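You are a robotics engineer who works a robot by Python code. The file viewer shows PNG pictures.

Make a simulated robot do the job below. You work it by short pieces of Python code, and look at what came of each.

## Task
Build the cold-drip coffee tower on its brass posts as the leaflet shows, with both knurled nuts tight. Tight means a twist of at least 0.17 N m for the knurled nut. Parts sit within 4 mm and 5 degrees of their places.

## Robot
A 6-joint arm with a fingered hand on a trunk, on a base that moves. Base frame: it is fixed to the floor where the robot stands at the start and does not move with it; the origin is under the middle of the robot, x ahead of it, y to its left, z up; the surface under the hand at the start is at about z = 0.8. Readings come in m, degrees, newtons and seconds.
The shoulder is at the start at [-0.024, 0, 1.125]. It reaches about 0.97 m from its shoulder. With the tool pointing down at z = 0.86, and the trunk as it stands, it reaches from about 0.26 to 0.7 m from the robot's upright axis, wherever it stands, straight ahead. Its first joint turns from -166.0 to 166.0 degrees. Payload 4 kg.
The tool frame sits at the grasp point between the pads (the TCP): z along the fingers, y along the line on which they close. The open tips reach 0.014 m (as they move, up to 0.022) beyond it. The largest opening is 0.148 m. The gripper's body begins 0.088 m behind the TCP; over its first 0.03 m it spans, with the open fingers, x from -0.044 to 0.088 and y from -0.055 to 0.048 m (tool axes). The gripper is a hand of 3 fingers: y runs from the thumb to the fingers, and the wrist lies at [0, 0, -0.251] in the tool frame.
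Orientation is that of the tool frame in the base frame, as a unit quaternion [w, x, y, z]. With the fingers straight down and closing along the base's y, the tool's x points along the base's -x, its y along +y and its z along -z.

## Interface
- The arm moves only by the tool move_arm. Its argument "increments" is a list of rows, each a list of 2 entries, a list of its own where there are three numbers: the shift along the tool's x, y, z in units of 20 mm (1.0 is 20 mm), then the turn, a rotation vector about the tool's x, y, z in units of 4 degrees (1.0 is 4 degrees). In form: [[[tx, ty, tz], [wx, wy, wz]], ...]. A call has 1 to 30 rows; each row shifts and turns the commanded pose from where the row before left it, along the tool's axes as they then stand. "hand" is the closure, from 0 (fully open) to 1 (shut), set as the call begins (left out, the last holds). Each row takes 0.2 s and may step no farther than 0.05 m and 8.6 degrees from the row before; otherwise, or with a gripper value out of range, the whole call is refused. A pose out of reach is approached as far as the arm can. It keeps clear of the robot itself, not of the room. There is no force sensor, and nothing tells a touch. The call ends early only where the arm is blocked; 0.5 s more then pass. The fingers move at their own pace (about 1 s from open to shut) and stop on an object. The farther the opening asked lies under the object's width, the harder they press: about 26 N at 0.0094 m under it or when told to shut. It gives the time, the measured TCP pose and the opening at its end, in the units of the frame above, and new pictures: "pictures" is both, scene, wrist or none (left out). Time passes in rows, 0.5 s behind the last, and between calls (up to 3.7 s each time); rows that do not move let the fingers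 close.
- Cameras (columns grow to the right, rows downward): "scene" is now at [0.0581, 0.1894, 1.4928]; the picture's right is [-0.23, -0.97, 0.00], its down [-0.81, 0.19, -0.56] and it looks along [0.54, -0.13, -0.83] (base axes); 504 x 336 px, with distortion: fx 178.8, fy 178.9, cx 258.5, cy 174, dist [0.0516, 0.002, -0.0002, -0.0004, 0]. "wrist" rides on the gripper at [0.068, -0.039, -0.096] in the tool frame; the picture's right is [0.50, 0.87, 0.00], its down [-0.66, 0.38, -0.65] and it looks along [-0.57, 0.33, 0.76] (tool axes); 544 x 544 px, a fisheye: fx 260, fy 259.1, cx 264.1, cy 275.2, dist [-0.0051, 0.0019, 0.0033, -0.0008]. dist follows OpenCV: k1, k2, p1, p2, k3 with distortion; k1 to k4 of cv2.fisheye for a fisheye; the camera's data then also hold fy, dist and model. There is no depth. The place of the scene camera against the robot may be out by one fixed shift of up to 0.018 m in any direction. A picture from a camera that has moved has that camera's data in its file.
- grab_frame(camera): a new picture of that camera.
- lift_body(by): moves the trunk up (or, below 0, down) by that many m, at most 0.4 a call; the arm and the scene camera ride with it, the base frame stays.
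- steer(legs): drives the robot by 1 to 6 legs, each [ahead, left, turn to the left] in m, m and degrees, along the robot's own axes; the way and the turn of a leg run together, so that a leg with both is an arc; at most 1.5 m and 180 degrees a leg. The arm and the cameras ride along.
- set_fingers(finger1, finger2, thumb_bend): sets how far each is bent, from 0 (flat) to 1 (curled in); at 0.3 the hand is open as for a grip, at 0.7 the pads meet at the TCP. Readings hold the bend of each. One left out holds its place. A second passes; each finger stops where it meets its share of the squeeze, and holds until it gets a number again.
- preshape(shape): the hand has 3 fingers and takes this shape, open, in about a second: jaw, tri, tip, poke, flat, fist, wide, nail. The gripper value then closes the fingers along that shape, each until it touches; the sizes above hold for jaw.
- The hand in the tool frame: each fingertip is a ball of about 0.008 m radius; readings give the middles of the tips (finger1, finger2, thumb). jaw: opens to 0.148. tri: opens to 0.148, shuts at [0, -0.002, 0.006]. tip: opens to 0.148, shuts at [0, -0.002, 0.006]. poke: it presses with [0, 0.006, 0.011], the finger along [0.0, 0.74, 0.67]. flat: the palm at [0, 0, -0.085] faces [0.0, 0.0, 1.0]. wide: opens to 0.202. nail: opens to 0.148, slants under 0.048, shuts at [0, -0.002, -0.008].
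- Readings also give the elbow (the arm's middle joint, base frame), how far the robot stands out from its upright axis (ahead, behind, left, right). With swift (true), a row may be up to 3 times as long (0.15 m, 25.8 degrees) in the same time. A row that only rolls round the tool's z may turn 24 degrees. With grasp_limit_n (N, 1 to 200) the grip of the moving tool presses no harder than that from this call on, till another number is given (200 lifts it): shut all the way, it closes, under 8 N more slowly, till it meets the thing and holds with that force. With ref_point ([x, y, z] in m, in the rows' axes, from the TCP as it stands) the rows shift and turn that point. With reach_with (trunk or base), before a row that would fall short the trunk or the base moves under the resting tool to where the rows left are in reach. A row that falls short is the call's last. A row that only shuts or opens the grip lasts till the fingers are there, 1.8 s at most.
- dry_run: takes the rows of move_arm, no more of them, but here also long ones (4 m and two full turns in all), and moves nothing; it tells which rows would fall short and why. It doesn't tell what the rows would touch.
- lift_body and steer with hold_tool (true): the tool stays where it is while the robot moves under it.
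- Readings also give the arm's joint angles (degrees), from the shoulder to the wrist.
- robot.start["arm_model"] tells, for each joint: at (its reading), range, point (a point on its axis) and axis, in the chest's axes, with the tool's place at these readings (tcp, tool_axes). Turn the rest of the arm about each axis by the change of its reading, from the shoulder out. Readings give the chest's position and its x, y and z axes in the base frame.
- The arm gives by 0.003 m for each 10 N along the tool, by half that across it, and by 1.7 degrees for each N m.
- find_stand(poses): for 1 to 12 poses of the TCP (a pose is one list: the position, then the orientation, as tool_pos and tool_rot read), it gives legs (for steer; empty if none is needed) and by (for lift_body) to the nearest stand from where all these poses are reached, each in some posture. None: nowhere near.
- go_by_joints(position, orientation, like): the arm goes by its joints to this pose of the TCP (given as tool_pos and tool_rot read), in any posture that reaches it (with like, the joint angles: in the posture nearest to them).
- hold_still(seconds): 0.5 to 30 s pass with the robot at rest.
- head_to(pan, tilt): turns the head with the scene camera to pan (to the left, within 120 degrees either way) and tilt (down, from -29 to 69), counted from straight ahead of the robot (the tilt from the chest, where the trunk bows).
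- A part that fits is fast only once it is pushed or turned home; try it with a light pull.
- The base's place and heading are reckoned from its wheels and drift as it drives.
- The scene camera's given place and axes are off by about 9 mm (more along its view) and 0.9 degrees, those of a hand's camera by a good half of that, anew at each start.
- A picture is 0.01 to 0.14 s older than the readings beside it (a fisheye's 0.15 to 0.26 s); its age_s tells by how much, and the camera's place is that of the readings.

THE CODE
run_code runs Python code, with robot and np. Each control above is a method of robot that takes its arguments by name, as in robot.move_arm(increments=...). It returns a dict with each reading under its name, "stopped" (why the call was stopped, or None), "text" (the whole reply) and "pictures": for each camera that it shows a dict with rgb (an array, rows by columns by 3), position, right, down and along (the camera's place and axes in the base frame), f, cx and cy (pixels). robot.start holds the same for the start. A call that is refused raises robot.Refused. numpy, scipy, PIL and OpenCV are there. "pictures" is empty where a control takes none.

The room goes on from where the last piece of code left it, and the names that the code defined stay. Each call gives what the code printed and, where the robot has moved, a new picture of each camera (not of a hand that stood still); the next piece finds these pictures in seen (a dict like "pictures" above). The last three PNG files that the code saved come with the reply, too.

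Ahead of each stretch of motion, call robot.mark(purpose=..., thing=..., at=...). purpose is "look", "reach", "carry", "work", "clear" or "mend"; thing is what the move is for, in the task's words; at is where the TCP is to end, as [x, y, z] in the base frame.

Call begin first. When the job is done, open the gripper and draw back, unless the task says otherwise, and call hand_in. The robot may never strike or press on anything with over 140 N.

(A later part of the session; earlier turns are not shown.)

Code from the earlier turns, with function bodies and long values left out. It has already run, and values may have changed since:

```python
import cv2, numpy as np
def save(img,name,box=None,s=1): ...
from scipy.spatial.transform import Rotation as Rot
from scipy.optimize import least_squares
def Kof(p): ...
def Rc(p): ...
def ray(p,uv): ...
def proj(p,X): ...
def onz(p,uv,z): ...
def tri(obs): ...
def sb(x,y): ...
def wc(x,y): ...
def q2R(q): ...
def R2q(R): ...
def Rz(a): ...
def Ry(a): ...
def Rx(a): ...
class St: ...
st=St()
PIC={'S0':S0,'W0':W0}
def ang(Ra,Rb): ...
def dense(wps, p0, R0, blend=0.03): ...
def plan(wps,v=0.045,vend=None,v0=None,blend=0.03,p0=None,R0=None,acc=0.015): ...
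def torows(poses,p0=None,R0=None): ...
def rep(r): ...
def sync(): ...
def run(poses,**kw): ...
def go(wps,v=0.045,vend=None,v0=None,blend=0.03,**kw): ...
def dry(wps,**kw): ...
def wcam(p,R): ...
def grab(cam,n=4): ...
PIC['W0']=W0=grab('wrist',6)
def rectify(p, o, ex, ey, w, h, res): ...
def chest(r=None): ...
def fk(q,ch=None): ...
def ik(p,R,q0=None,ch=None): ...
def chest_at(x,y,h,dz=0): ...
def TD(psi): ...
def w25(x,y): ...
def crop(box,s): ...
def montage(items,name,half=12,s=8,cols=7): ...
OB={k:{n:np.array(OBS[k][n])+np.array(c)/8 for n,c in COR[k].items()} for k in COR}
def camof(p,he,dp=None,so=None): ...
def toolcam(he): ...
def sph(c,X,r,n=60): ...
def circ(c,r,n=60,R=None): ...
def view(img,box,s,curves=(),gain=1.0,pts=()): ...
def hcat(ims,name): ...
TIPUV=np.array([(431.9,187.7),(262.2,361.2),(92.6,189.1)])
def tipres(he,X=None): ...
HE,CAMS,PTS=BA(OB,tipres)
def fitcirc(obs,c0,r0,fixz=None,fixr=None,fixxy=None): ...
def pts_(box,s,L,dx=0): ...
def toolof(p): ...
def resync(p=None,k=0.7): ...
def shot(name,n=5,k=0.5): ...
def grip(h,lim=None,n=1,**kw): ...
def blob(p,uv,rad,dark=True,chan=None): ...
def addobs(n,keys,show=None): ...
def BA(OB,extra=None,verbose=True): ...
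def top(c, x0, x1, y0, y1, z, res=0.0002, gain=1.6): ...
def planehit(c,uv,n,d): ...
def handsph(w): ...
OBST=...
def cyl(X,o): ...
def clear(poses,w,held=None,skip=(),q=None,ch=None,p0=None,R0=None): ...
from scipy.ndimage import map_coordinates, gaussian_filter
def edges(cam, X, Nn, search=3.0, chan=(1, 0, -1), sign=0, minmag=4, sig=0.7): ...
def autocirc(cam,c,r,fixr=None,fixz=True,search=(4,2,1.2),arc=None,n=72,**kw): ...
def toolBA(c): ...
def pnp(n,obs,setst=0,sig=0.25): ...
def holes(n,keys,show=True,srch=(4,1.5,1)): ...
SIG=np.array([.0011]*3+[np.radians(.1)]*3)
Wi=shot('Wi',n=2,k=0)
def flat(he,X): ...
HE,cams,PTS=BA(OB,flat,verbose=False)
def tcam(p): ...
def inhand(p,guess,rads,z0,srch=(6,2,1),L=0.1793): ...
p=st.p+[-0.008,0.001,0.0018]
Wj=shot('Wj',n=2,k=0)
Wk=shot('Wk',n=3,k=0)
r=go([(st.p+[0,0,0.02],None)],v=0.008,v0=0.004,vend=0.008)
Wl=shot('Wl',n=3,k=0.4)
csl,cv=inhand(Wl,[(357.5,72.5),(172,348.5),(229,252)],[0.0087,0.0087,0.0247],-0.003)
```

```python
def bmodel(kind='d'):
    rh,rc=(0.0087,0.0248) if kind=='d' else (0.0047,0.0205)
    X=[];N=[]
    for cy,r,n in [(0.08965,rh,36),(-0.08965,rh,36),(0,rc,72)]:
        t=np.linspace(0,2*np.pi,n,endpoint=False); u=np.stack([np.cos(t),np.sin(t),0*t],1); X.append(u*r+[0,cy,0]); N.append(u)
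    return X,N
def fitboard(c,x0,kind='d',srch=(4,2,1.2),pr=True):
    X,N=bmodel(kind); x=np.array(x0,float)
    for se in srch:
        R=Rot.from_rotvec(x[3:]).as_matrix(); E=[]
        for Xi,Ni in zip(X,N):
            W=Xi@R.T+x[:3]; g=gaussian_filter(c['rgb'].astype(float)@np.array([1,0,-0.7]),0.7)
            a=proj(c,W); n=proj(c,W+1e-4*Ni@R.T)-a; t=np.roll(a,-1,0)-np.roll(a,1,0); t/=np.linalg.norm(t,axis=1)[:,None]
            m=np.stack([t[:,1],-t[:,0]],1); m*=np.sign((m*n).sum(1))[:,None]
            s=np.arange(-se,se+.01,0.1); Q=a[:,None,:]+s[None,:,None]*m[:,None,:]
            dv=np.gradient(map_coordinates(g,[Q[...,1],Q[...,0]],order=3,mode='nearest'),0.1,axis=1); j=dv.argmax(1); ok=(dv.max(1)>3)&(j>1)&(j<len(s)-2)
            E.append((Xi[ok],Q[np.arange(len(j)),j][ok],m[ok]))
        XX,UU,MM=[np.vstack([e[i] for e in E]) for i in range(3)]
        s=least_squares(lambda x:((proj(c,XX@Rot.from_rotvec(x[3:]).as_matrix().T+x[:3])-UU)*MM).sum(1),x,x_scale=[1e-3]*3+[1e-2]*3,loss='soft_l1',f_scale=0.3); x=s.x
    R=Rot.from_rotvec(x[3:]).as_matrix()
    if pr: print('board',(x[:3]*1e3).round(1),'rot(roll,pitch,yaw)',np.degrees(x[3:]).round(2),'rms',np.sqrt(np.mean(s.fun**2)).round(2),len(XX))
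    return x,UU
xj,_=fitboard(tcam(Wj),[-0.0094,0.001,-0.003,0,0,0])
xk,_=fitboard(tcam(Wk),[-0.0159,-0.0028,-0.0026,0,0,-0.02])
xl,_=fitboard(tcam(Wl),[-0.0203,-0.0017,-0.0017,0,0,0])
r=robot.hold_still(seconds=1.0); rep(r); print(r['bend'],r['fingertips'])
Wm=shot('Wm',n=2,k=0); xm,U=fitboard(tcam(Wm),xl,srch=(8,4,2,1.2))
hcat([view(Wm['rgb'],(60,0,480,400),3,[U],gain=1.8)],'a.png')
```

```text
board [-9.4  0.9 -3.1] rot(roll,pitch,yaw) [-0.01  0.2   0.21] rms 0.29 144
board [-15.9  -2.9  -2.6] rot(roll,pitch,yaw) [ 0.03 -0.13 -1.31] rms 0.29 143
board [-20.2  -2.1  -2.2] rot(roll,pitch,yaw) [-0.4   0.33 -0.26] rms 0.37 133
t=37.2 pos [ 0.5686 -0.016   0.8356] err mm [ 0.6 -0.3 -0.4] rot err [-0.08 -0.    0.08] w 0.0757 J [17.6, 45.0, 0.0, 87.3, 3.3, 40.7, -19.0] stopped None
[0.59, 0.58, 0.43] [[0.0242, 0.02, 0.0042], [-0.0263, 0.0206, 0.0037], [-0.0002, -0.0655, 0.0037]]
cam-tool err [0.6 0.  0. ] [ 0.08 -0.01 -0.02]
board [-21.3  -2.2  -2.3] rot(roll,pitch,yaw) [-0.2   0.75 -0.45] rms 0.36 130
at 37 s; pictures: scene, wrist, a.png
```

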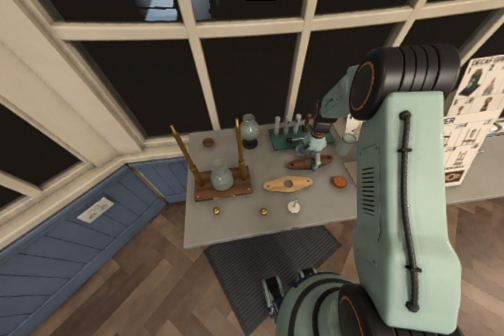

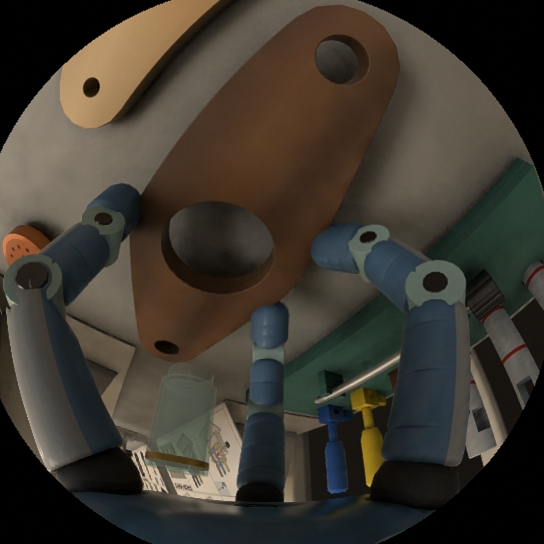

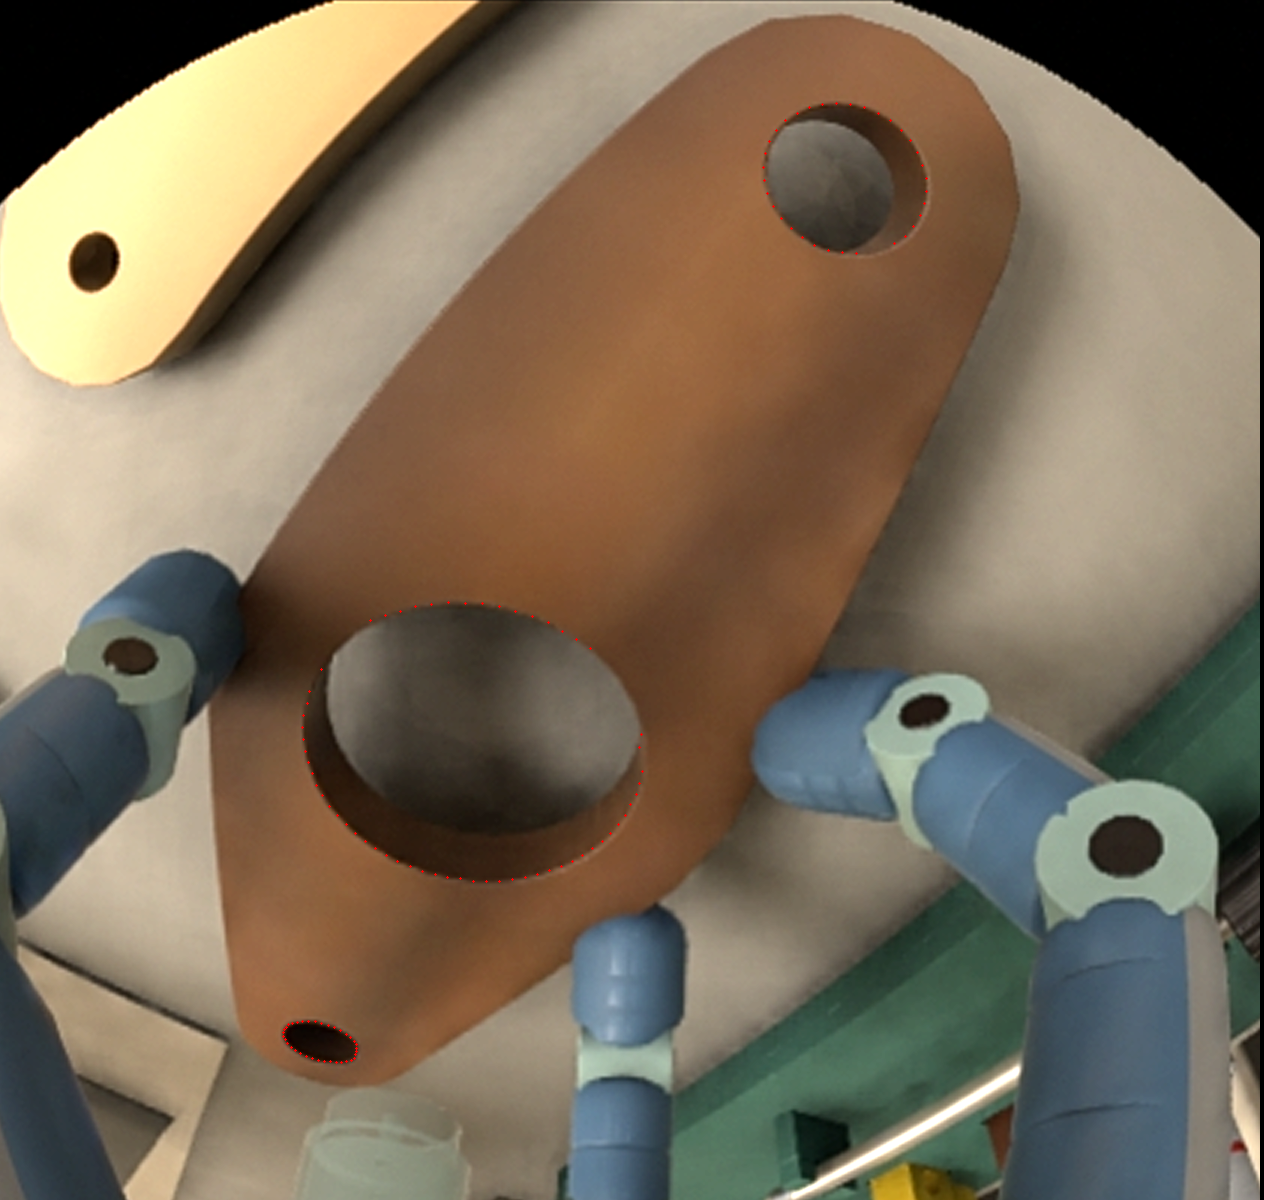

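```python
def post_sil(c,xy,r,zs):
    d=np.array(xy)-c['position'][:2]; L=np.linalg.norm(d); u=d/L; v=np.array([-u[1],u[0]]); s=r/L; out=[]
    for sg in (1,-1):
        n=-s*u+sg*np.sqrt(1-s*s)*v; N=np.tile(np.r_[n,0],(len(zs),1)); out.append((np.c_[np.tile(xy+r*n,(len(zs),1)),zs],N))
    return out
def post_edges(c,xy,r,z0,z1,se=3,n=20,chan=(1,0,-1)):
    U=[]
    for X,N in post_sil(c,xy,r,np.linspace(z0,z1,n)):
        uv,m=edges(c,X,N,se,chan=chan,sign=-1,minmag=5); U.append(uv)
    return np.vstack(U)
def post_res(c,U,xy,r):
    d=ray(c,U).reshape(-1,3); o=c['position']; h=d[:,:2]/np.linalg.norm(d[:,:2],axis=1)[:,None]; w=xy-o[:2]
    dist=np.abs(h[:,0]*w[1]-h[:,1]*w[0]); L=(h@w)/np.linalg.norm(d[:,:2],axis=1)
    return (dist-r)/L*260
TCc=(PTS['sFL']+PTS['sBR'])[:2]/2; u=(PTS['sFL']-PTS['sFR'])[:2]; u/=np.linalg.norm(u)
PR,PL=TCc-0.0897*u,TCc+0.0897*u; print(PR,PL)
segs={'R':[('W4',0.86,0.94,0),('W4',0.96,1.02,1),('W5c',0.86,0.94,0),('W6',0.86,0.93,0),('W0',0.86,0.93,0),('W0',0.97,1.1,1),('W8',0.835,0.88,0)],
      'L':[('W4',0.86,0.94,0),('W4',0.955,0.98,1),('W5c',0.86,0.9,0),('W6',0.86,0.92,0),('W0',0.86,0.93,0),('W0',0.97,1.1,1),('W3',0.85,0.93,0),('W8',0.835,0.87,0)]}
POST={}; cvs={}
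for k,xy in (('R',PR),('L',PL)):
    x=np.r_[xy,0.0115,0.008]
    for se in (3,1.5):
        E=[(CAMS[n],post_edges(CAMS[n],x[:2],x[2+i],z0,z1,se),i,n) for n,z0,z1,i in segs[k]]
        s=least_squares(lambda x:np.concatenate([post_res(c,U,x[:2],x[2+i]) for c,U,i,n in E]),x,x_scale=1e-3,loss='soft_l1',f_scale=0.3); x=s.x
    print(k,x,[(n,len(U),np.abs(post_res(c,U,x[:2],x[2+i])).mean().round(2)) for c,U,i,n in E]); POST[k]=x
PR,PL=POST['R'][:2],POST['L'][:2]; d=PL-PR; print(np.linalg.norm(d),np.degrees(np.arctan2(d[1],d[0])),(PR+PL)/2)
c=CAMS['W0']
cv=[np.vstack([proj(c,circ(np.r_[xy,z],r,24)) for xy in (PR,PL)]) for z,r in [(0.945,0.0115),(1.116,0.008),(1.143,0.004)]]
hcat([view(W0['rgb'],(230,270,270,400),9,cv,gain=1.8),view(W0['rgb'],(305,290,345,420),9,cv,gain=1.8)],'a.png')
```

```text
[0.5365 0.2998] [0.5498 0.4787]
R [0.5368 0.3004 0.0114 0.0075] [('W4', 34, np.float64(0.15)), ('W4', 40, np.float64(0.37)), ('W5c', 39, np.float64(0.3)), ('W6', 37, np.float64(0.99)), ('W0', 22, np.float64(0.22)), ('W0', 38, np.float64(0.22)), ('W8', 10, np.float64(0.11))]
L [0.5505 0.4795 0.0114 0.0076] [('W4', 28, np.float64(0.24)), ('W4', 40, np.float64(0.18)), ('W5c', 23, np.float64(0.29)), ('W6', 25, np.float64(0.35)), ('W0', 34, np.float64(0.42)), ('W0', 37, np.float64(0.62)), ('W3', 27, np.float64(0.14)), ('W8', 18, np.float64(0.42))]
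0.17962456677841823 85.63766250503643 [0.5437 0.3899]
at 37 s; pictures: a.png
```

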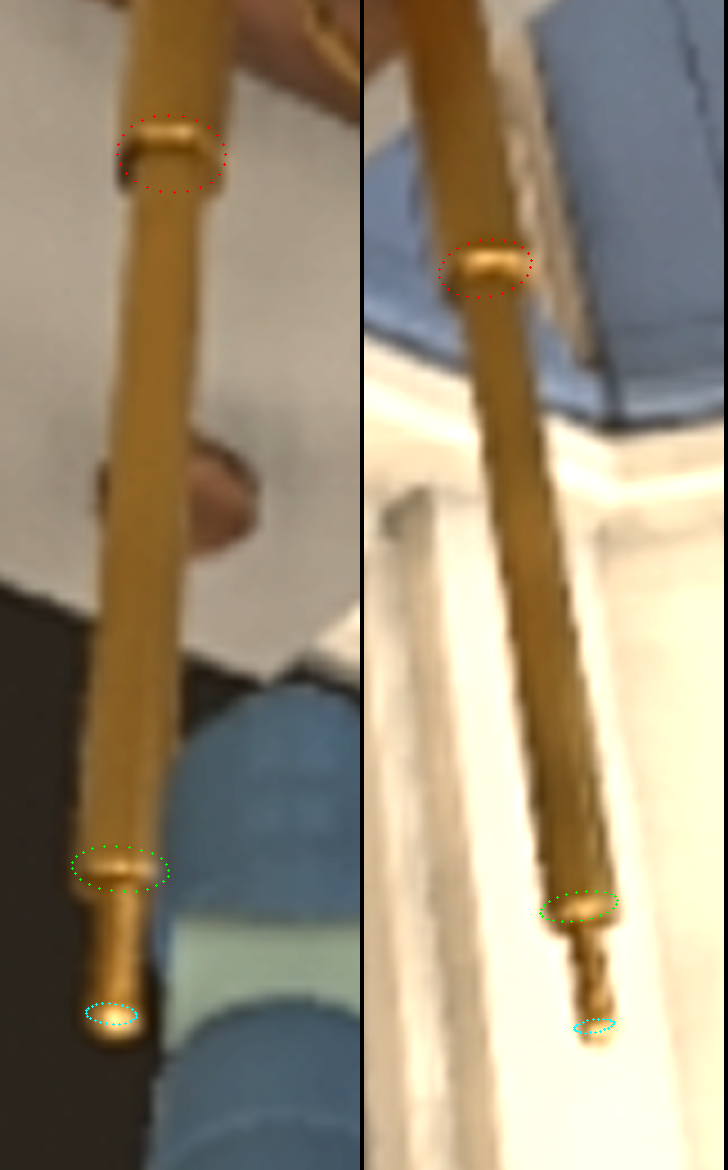

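```python
TC=(PR+PL)/2; psT=-4.36
OBST['postR']=(PR,0.82,1.146,0.008);OBST['postL']=(PL,0.82,1.146,0.008);OBST['carafe']=(TC,0.82,0.946,0.03)
F=np.array([[0,1,0],[1,0,0],[0,0,-1.]])
def tool_for(xb,pos,psi):
    # tool pose that puts the held shelf (in-hand pose xb) level at pos with heading psi
    Rb=Rot.from_rotvec(xb[3:]).as_matrix(); Rh=Rz(psi)@Rb.T
    return np.array(pos)-Rh@xb[:3],Rh@F
def heldboard(xb):
    Rb=Rot.from_rotvec(xb[3:]).as_matrix()
    return np.array([np.r_[F@(xb[:3]+Rb@np.array([x,y,-0.006])),0.008] for y in np.linspace(-0.1,0.1,9) for x in (-0.012,0.012)])
xb=xm.copy(); xb[3:5]*=0.6
pT,RT=tool_for(xb,np.r_[TC,1.168],psT); print(pT)
W=[((0.565,-0.01,0.93),None),((0.555,0.10,1.165),TD(-3)),((0.56,0.22,1.19),RT),((pT[0],pT[1]-0.02,1.19),RT),(pT,RT)]
ps=plan(W,v=0.035,vend=0.008,v0=0.01,blend=0.04); clear(ps,0.09,heldboard(xb))
robot.mark(purpose='carry',thing='dark shelf',at=[float(pT[0]),float(pT[1]),0.961])
r=run(ps); print(r['bend'],r['fingertips'])
Wn=shot('Wn',n=4,k=0.4); xn,U=fitboard(tcam(Wn),xm,srch=(6,3,2,1.2))
c=CAMS['Wn']
cv=[np.vstack([proj(c,circ(np.r_[xy,z],r,24)) for xy in (PR,PL)]) for z,r in [(0.947,0.0114),(1.118,0.0075),(1.145,0.004)]]
hcat([view(Wn['rgb'],(60,0,480,400),3,cv,gain=1.6)],'a.png')
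```

```text
[0.5651 0.3907 1.1705]
21 rows; clear {'postR': (0.01, 20, 37), 'postL': (0.01, 20, 54)} ik 0.0 qend [-25.  26.   0.  62.  -3.  84.  29.] J7 -19.0 29.0 J6min 42.0
t=42.1 pos [0.5675 0.3942 1.168 ] err mm [ 2.4  3.5 -2.5] rot err [-0.34  0.06 -0.39] w 0.0757 J [-25.6, 27.2, 0.0, 61.2, -3.6, 84.5, 29.8] stopped None
[0.58, 0.57, 0.43] [[0.0238, 0.0196, 0.0038], [-0.0261, 0.0187, 0.0043], [-0.0002, -0.0655, 0.0037]]
resync [ 1.9  4.2 -1.2] [-0.3   0.09 -0.33]
board [-21.3  -2.2  -2.3] rot(roll,pitch,yaw) [-0.15  1.18 -0.51] rms 0.32 98
at 42 s; pictures: scene, wrist, a.png
```

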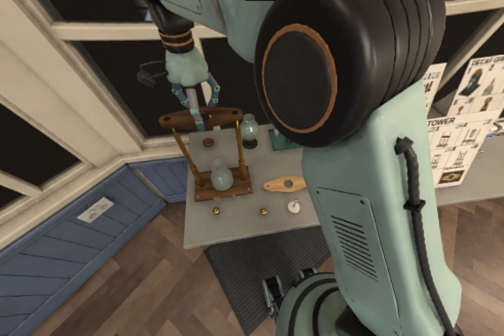

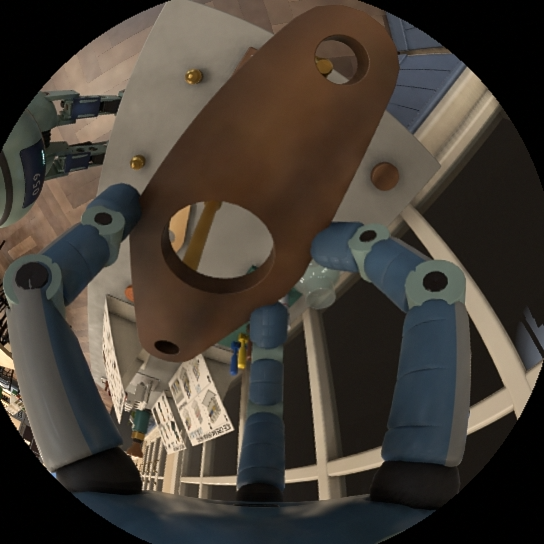

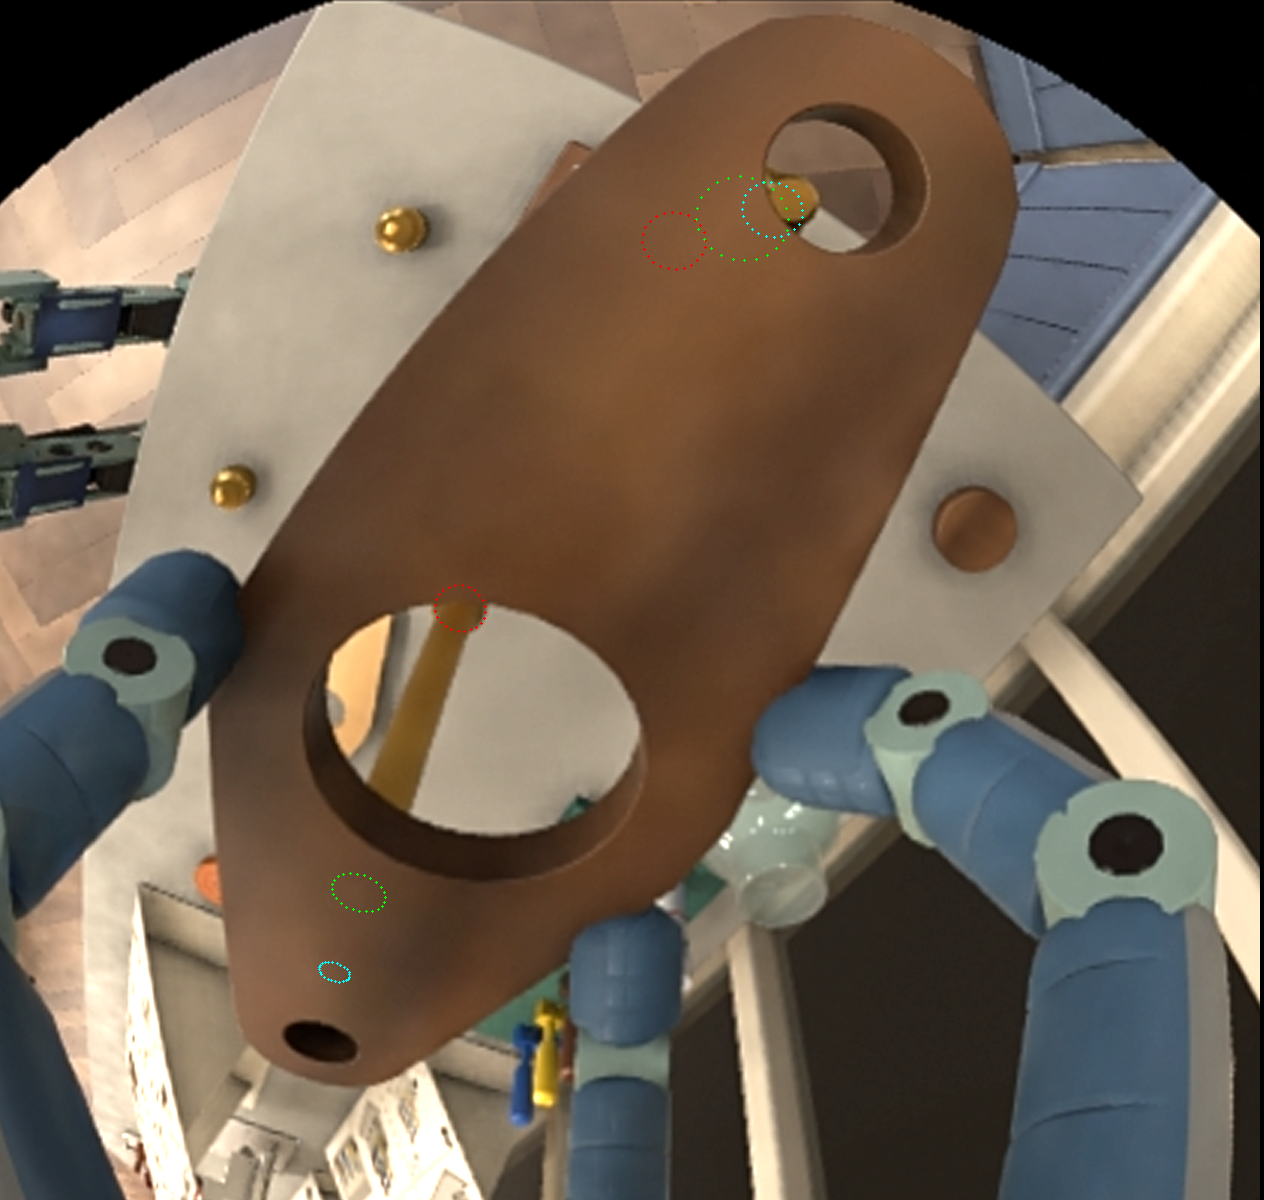

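```python
hcat([view(Wn['rgb'],(305,25,380,95),10,gain=1.8),view(Wn['rgb'],(170,195,235,275),9,gain=1.8)],'a.png')
Sn=grab('scene',6); hcat([view(Sn['rgb'],(125,50,265,160),9,gain=1.5)],'b.png')
```

```text
at 42 s; pictures: a.png, b.png
```

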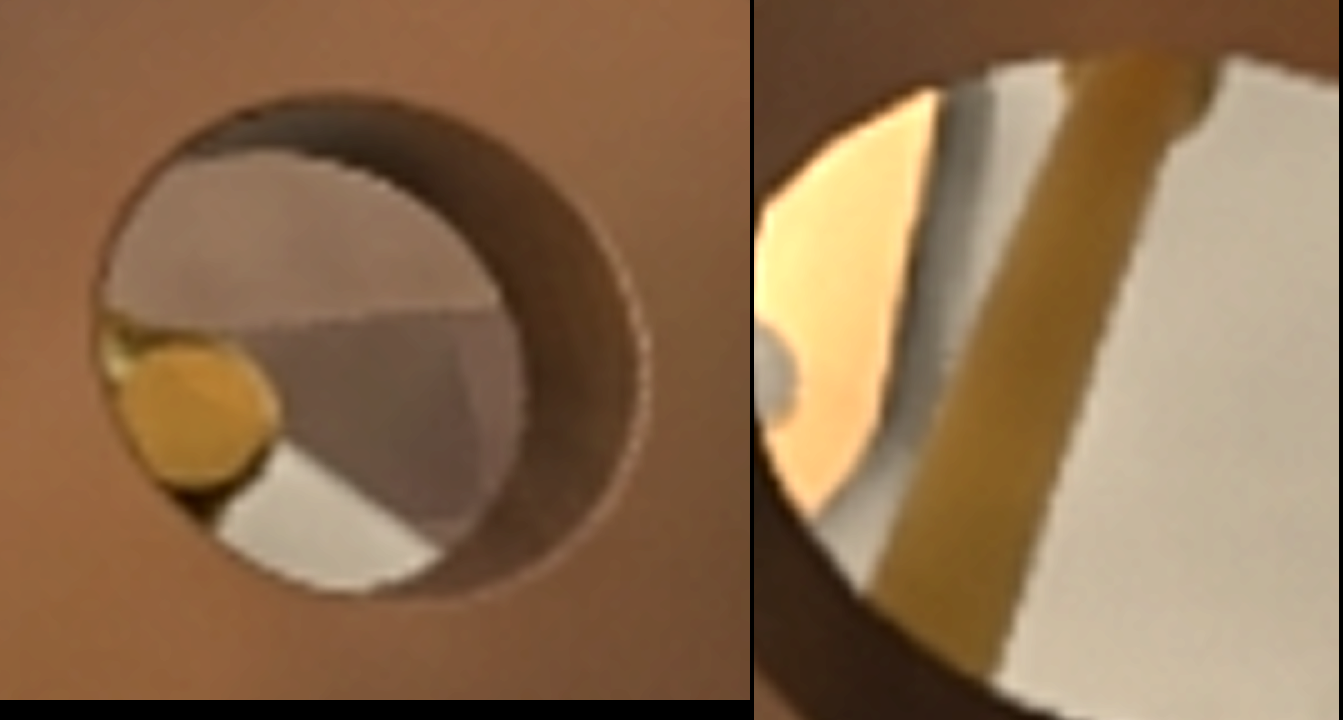

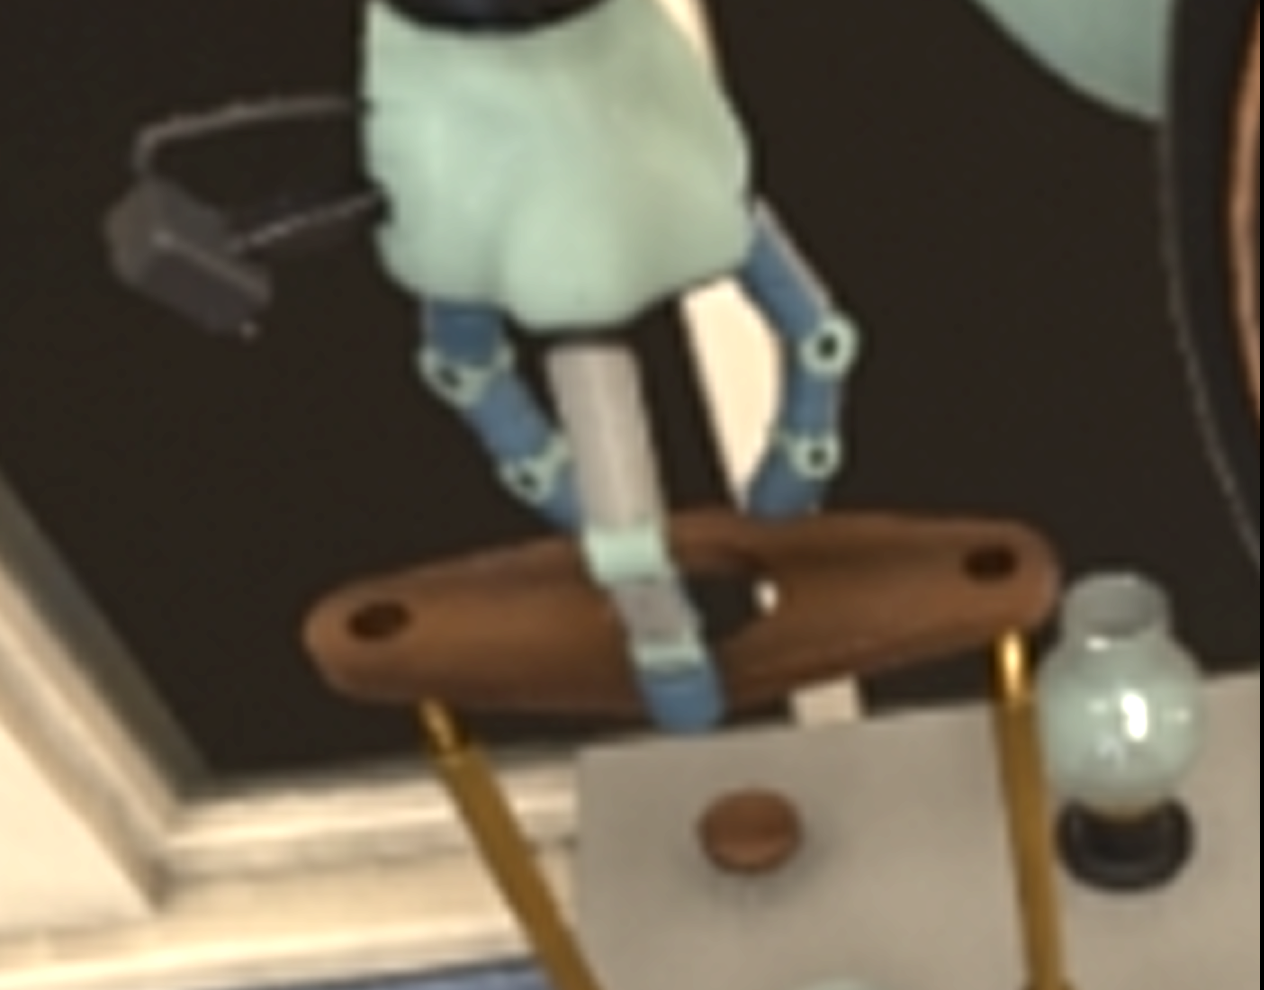

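```python
def locate(n,pts=(),posts=(),setst=0,sigp=0.3):
    p=PIC[n]; d=np.zeros(6)
    for se in (4,1.5):
        c=camof(p,HE,d); E=[(post_edges(c,xy,r,z0,z1,se),xy,r) for xy,r,z0,z1 in posts]
        def f(d):
            c=camof(p,HE,d); o=[d/SIG]
            for X,uv in pts: o.append((proj(c,PTS[X] if isinstance(X,str) else X)-uv)/sigp)
            for U,xy,r in E:
                if len(U): o.append(post_res(c,U,xy,r)/0.3/np.sqrt(max(1,len(U)/5)))
            return np.concatenate(o)
        s=least_squares(f,d,x_scale=1e-3,loss='soft_l1',f_scale=2); d=s.x
    CAMS[n]=c=camof(p,HE,d); tp,tR=toolBA(c)
    print('loc',n,(d[:3]*1e3).round(1),np.degrees(d[3:]).round(2),'cost',round(s.cost,1),[len(e[0]) for e in E],'tool',tp,'-cmd',((tp-st.p)*1e3).round(1),np.degrees(Rot.from_matrix(tR@st.R.T).as_rotvec()).round(2))
    if setst:
        st.p=st.p+setst*(tp-st.p); st.R=Rot.from_rotvec(setst*Rot.from_matrix(tR@st.R.T).as_rotvec()).as_matrix()@st.R
    return tp,tR,[e[0] for e in E]
def boardworld(xb,tp,tR):
    Rb=tR@F@Rot.from_rotvec(xb[3:]).as_matrix(); c=tp+tR@F@xb[:3]
    hL,hR=c+Rb@[0,0.08965,0],c+Rb@[0,-0.08965,0]
    print('hole L',hL,'off',((hL[:2]-PL)*1e3).round(1),'hole R',hR,'off',((hR[:2]-PR)*1e3).round(1),'tilt',np.degrees(Rot.from_matrix(Rb@Rz(psT).T).as_rotvec()).round(2))
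    return c,Rb
tp,tR,E=locate('Wn',[(np.r_[PL,1.145],np.array([324.05,65.85]))],[(PR,0.0075,0.96,1.065)])
boardworld(xn,tp,tR)
c=CAMS['Wn']
hcat([view(Wn['rgb'],(170,195,235,275),9,E+[proj(c,circ(np.r_[PR,0.947],0.0114,24))],gain=1.8)],'a.png')
```

```text
loc Wn [-1.2 -2.5 -2.3] [-0.02 -0.16  0.55] cost 16.8 [38] tool [0.5664 0.393  1.1678] -cmd [ 0.5  0.6 -2.2] [-0.15 -0.08  0.41]
hole L [0.5514 0.4815 1.1649] off [1. 2.] hole R [0.5385 0.3027 1.1658] off [1.7 2.3] tilt [-0.24  0.69  0.22]
at 42 s; pictures: a.png
```

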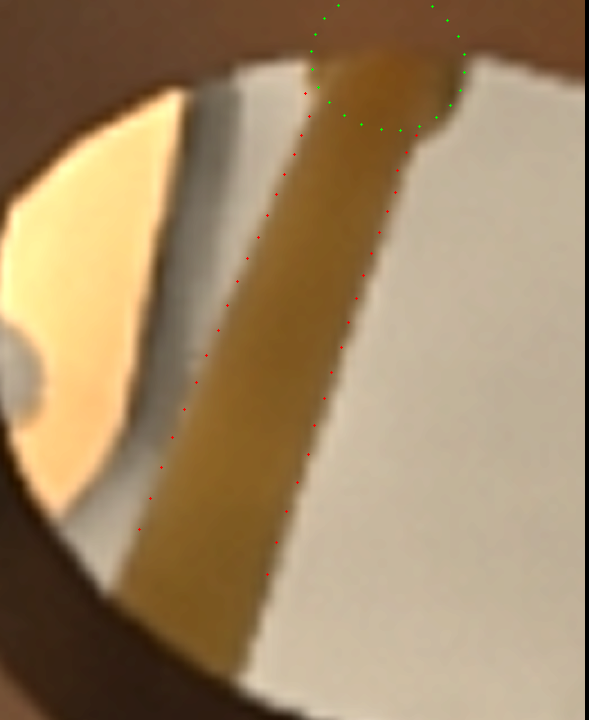

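```python
st.p=tp.copy(); st.R=Rot.from_matrix([tR,tR,st.R]).mean().as_matrix()
xb=xn.copy(); xb[4]=np.radians(0.8)
pT,RT=tool_for(xb,np.r_[TC,1.136],psT); print(pT,st.p)
r=go([(pT+[0,0,0.022],RT),(pT,RT)],v=0.01,v0=0.005,vend=0.005,blend=0.004)
Wo=shot('Wo',n=4,k=0); xo,U=fitboard(tcam(Wo),xn,srch=(2,1.2))
hcat([view(Wo['rgb'],(305,20,390,95),9,gain=1.8),view(Wo['rgb'],(140,325,195,375),12,gain=2.2)],'a.png')
```

```text
[0.5651 0.3907 1.1386] [0.5664 0.393  1.1678]
t=43.3 pos [0.5672 0.3902 1.1387] err mm [ 2.1 -0.5  0.1] rot err [ 0.04 -0.17 -0.45] w 0.0757 J [-25.1, 26.4, 0.0, 67.6, -3.6, 78.3, 29.7] stopped None
cam-tool err [ 1.4  1.  -0.4] [ 0.12 -0.02 -0.29]
board [-21.4  -2.3  -2.3] rot(roll,pitch,yaw) [-0.02  0.89 -0.42] rms 0.38 94
at 43 s; pictures: scene, wrist, a.png
```

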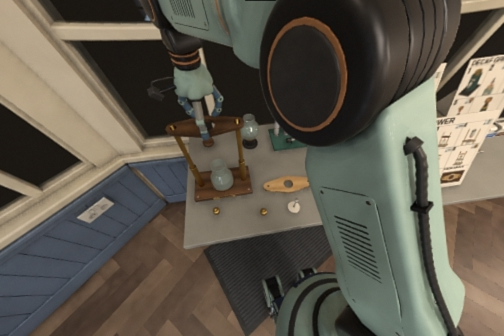

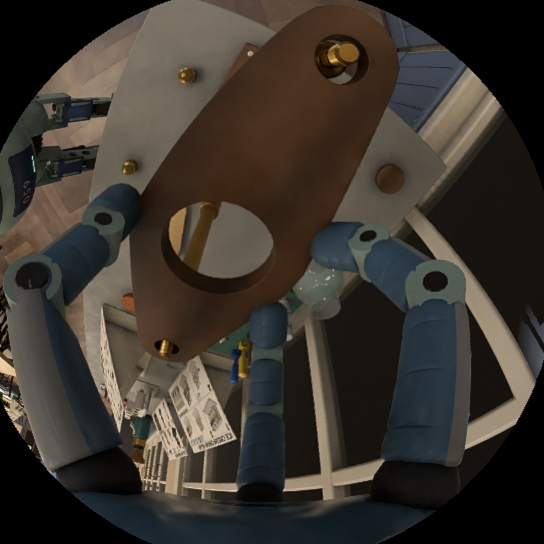

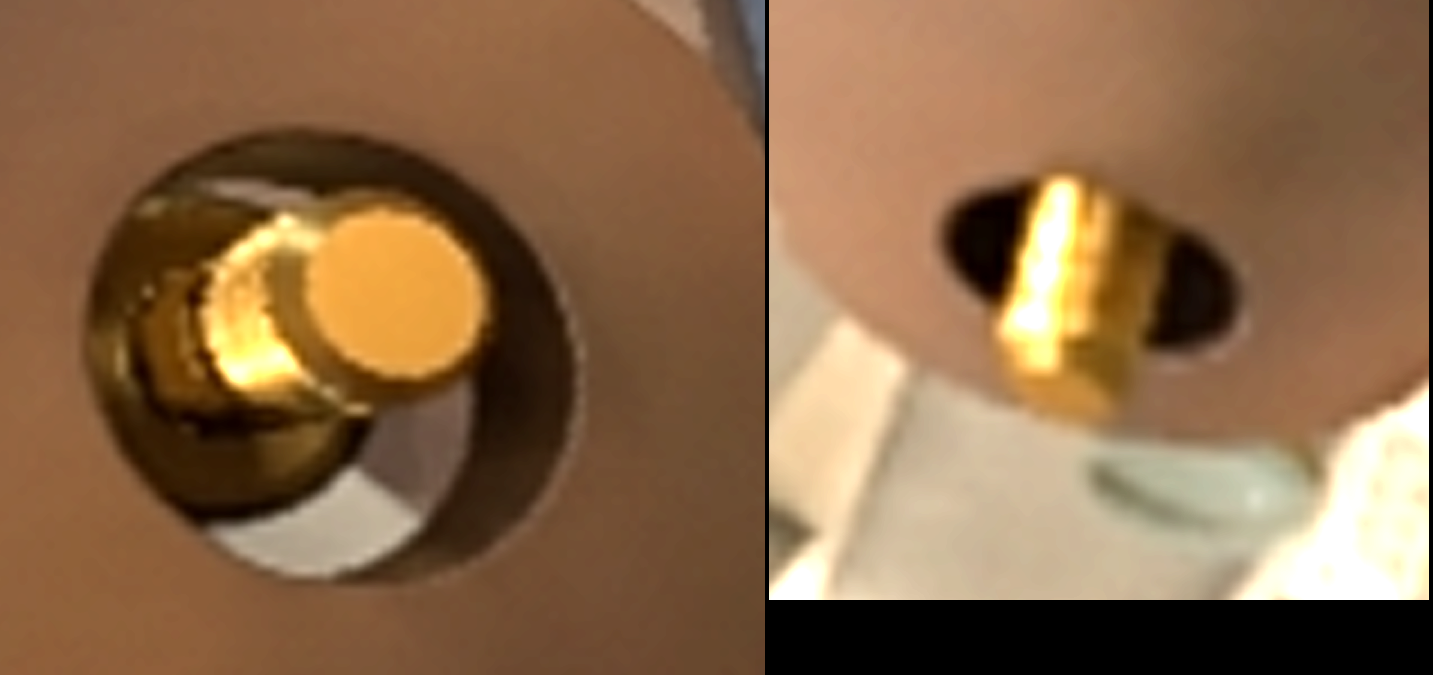

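```python
sL,sR=np.array([348.55,51.9]),np.array([163.8,356.9])
tp,tR,E=locate('Wo',[(np.r_[PL,1.145],sL),(np.r_[PR,1.145],sR)],[(PR,0.0075,0.96,1.05)])
cb,Rb=boardworld(xo,tp,tR)
c=CAMS['Wo']
cv=[np.vstack([proj(c,circ(np.r_[xy,z],r,24)) for xy in (PR,PL)]) for z,r in [(1.118,0.0075),(1.145,0.0033)]]+[np.vstack([proj(c,circ(cb+Rb@[0,s*0.08965,-0.012],0.0087,24,Rb)) for s in (1,-1)])]
hcat([view(Wo['rgb'],(305,20,390,95),9,cv,gain=1.8),view(Wo['rgb'],(140,325,195,375),12,cv,gain=2.2)],'a.png')
```

```text
loc Wo [-1.  -2.   1.2] [-0.04 -0.2   0.01] cost 7.2 [38] tool [0.5657 0.3897 1.1395] -cmd [ 0.7 -1.1  0.9] [ 0.07 -0.22 -0.28]
hole L [0.5514 0.4783 1.1372] off [ 0.9 -1.2] hole R [0.5372 0.2996 1.1365] off [ 0.3 -0.8] tilt [ 0.21 -0.15 -0.19]
at 43 s; pictures: a.png
```

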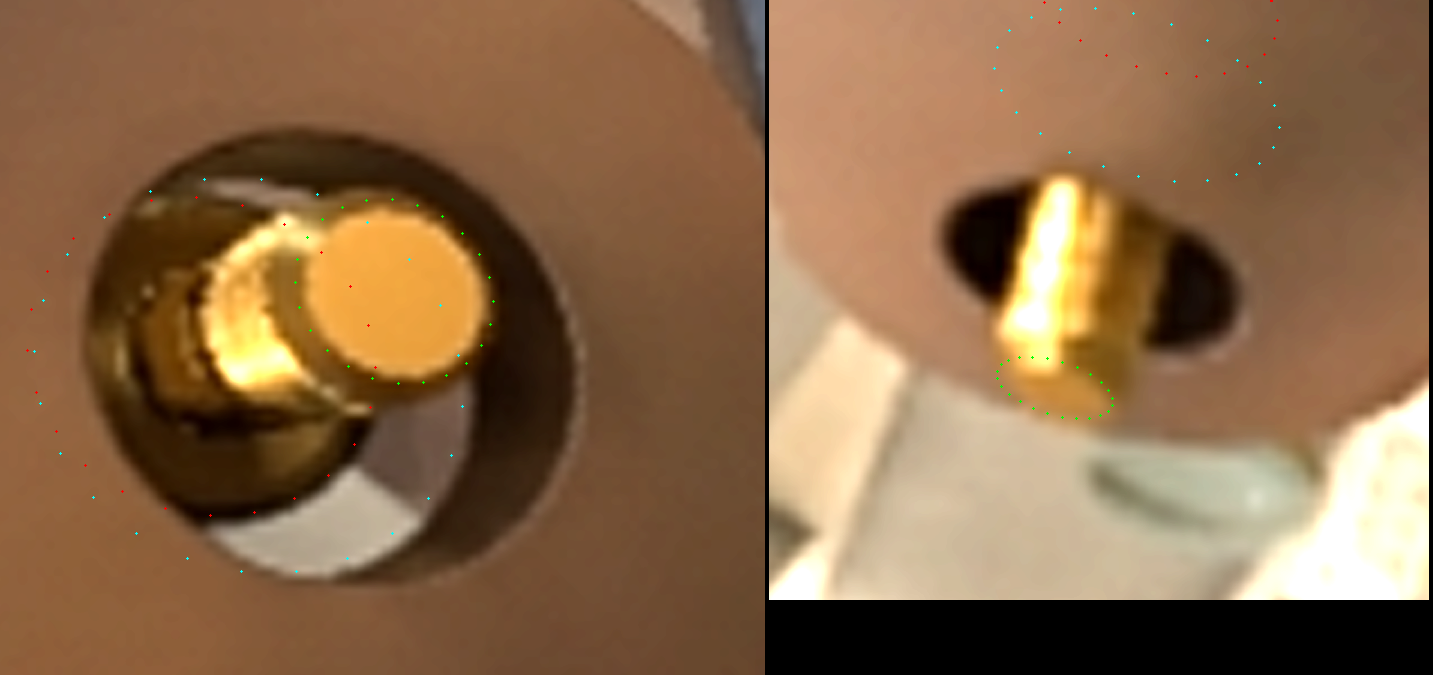

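```python
st.p=tp.copy(); st.R=Rot.from_matrix([tR,tR,st.R]).mean().as_matrix()
RT=Rz(0.15)@st.R; p1=st.p+[-0.0006,0.001,-0.002]
r=go([(p1,RT),(p1+[0,0,-0.012],RT),(p1+[0,0,-0.035],RT)],v=0.007,v0=0.002,vend=0.007,blend=0.002); print(r['fingertips'])
Wp=shot('Wp',n=3,k=0); xp,U=fitboard(tcam(Wp),xo,srch=(2,1.2))
hcat([view(Wp['rgb'],(130,0,440,380),3.3,[U],gain=1.8)],'a.png')
```

```text
t=44.9 pos [0.5664 0.3918 1.1022] err mm [ 1.3  1.1 -0.3] rot err [-0.01 -0.02 -0.41] w 0.0757 J [-25.0, 27.2, 0.0, 72.3, -3.7, 72.7, 30.0] stopped None
[[0.0238, 0.0196, 0.0038], [-0.0261, 0.0187, 0.0043], [-0.0002, -0.0655, 0.0037]]
cam-tool err [ 0.   1.9 -0.8] [ 0.06  0.06 -0.28]
board [-21.6  -2.2  -2.5] rot(roll,pitch,yaw) [-0.29  0.19 -0.46] rms 0.29 55
at 45 s; pictures: scene, wrist, a.png
```

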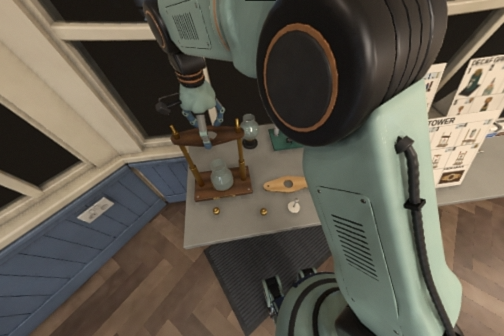

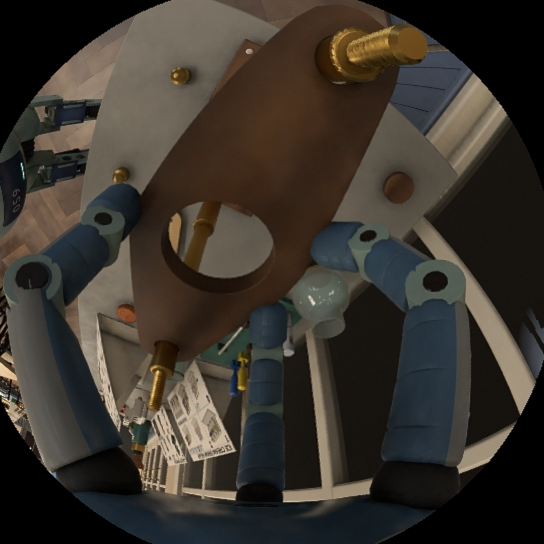

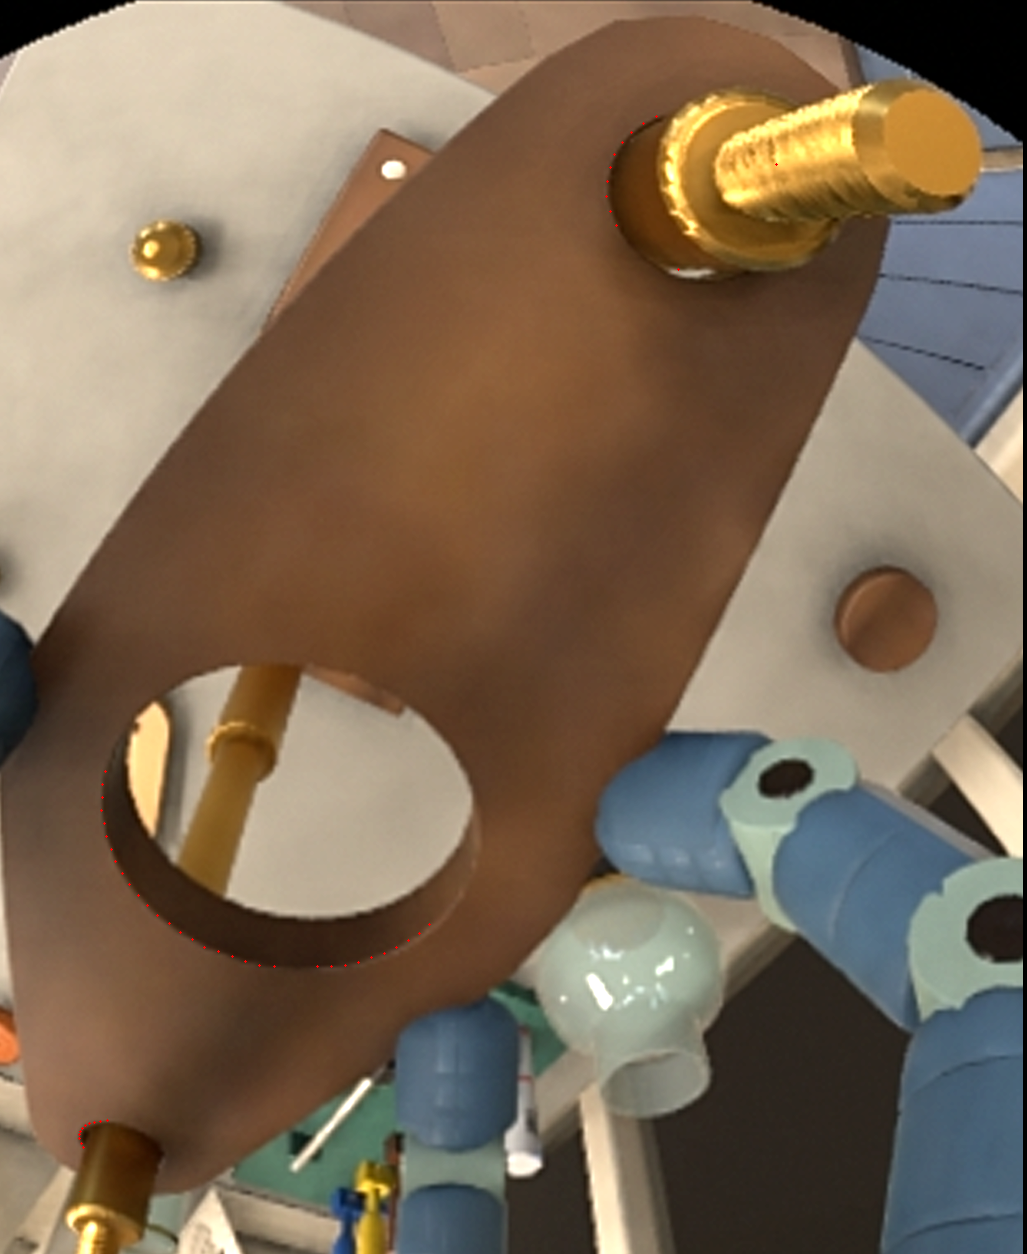

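```python
p1=st.p.copy(); p1[2]=0.972
r=go([(p1,None)],v=0.014,v0=0.008,vend=0.006); print(r['fingertips'])
Wq=shot('Wq',n=3,k=0); xq,U=fitboard(tcam(Wq),xp,srch=(2,1.2))
hcat([view(Wq['rgb'],(100,0,460,400),3.2,[U],gain=1.8)],'a.png')
Sq=grab('scene',6); hcat([view(Sq['rgb'],(150,100,270,210),9,gain=1.5)],'b.png')
```

```text
t=47.3 pos [0.565  0.3918 0.9717] err mm [-0.1  1.1 -0.3] rot err [-0.01 -0.02 -0.32] w 0.0757 J [-24.3, 34.2, 0.0, 82.4, -4.1, 55.6, 30.5] stopped None
[[0.0255, 0.0198, 0.0044], [-0.0261, 0.0187, 0.0043], [0.0011, -0.0663, 0.0047]]
cam-tool err [-0.9  1.5  0.1] [ 0.03  0.11 -0.26]
board [-21.9  -2.7  -2.8] rot(roll,pitch,yaw) [-0.45  1.3  -0.28] rms 0.32 58
at 47 s; pictures: scene, wrist, a.png, b.png
```

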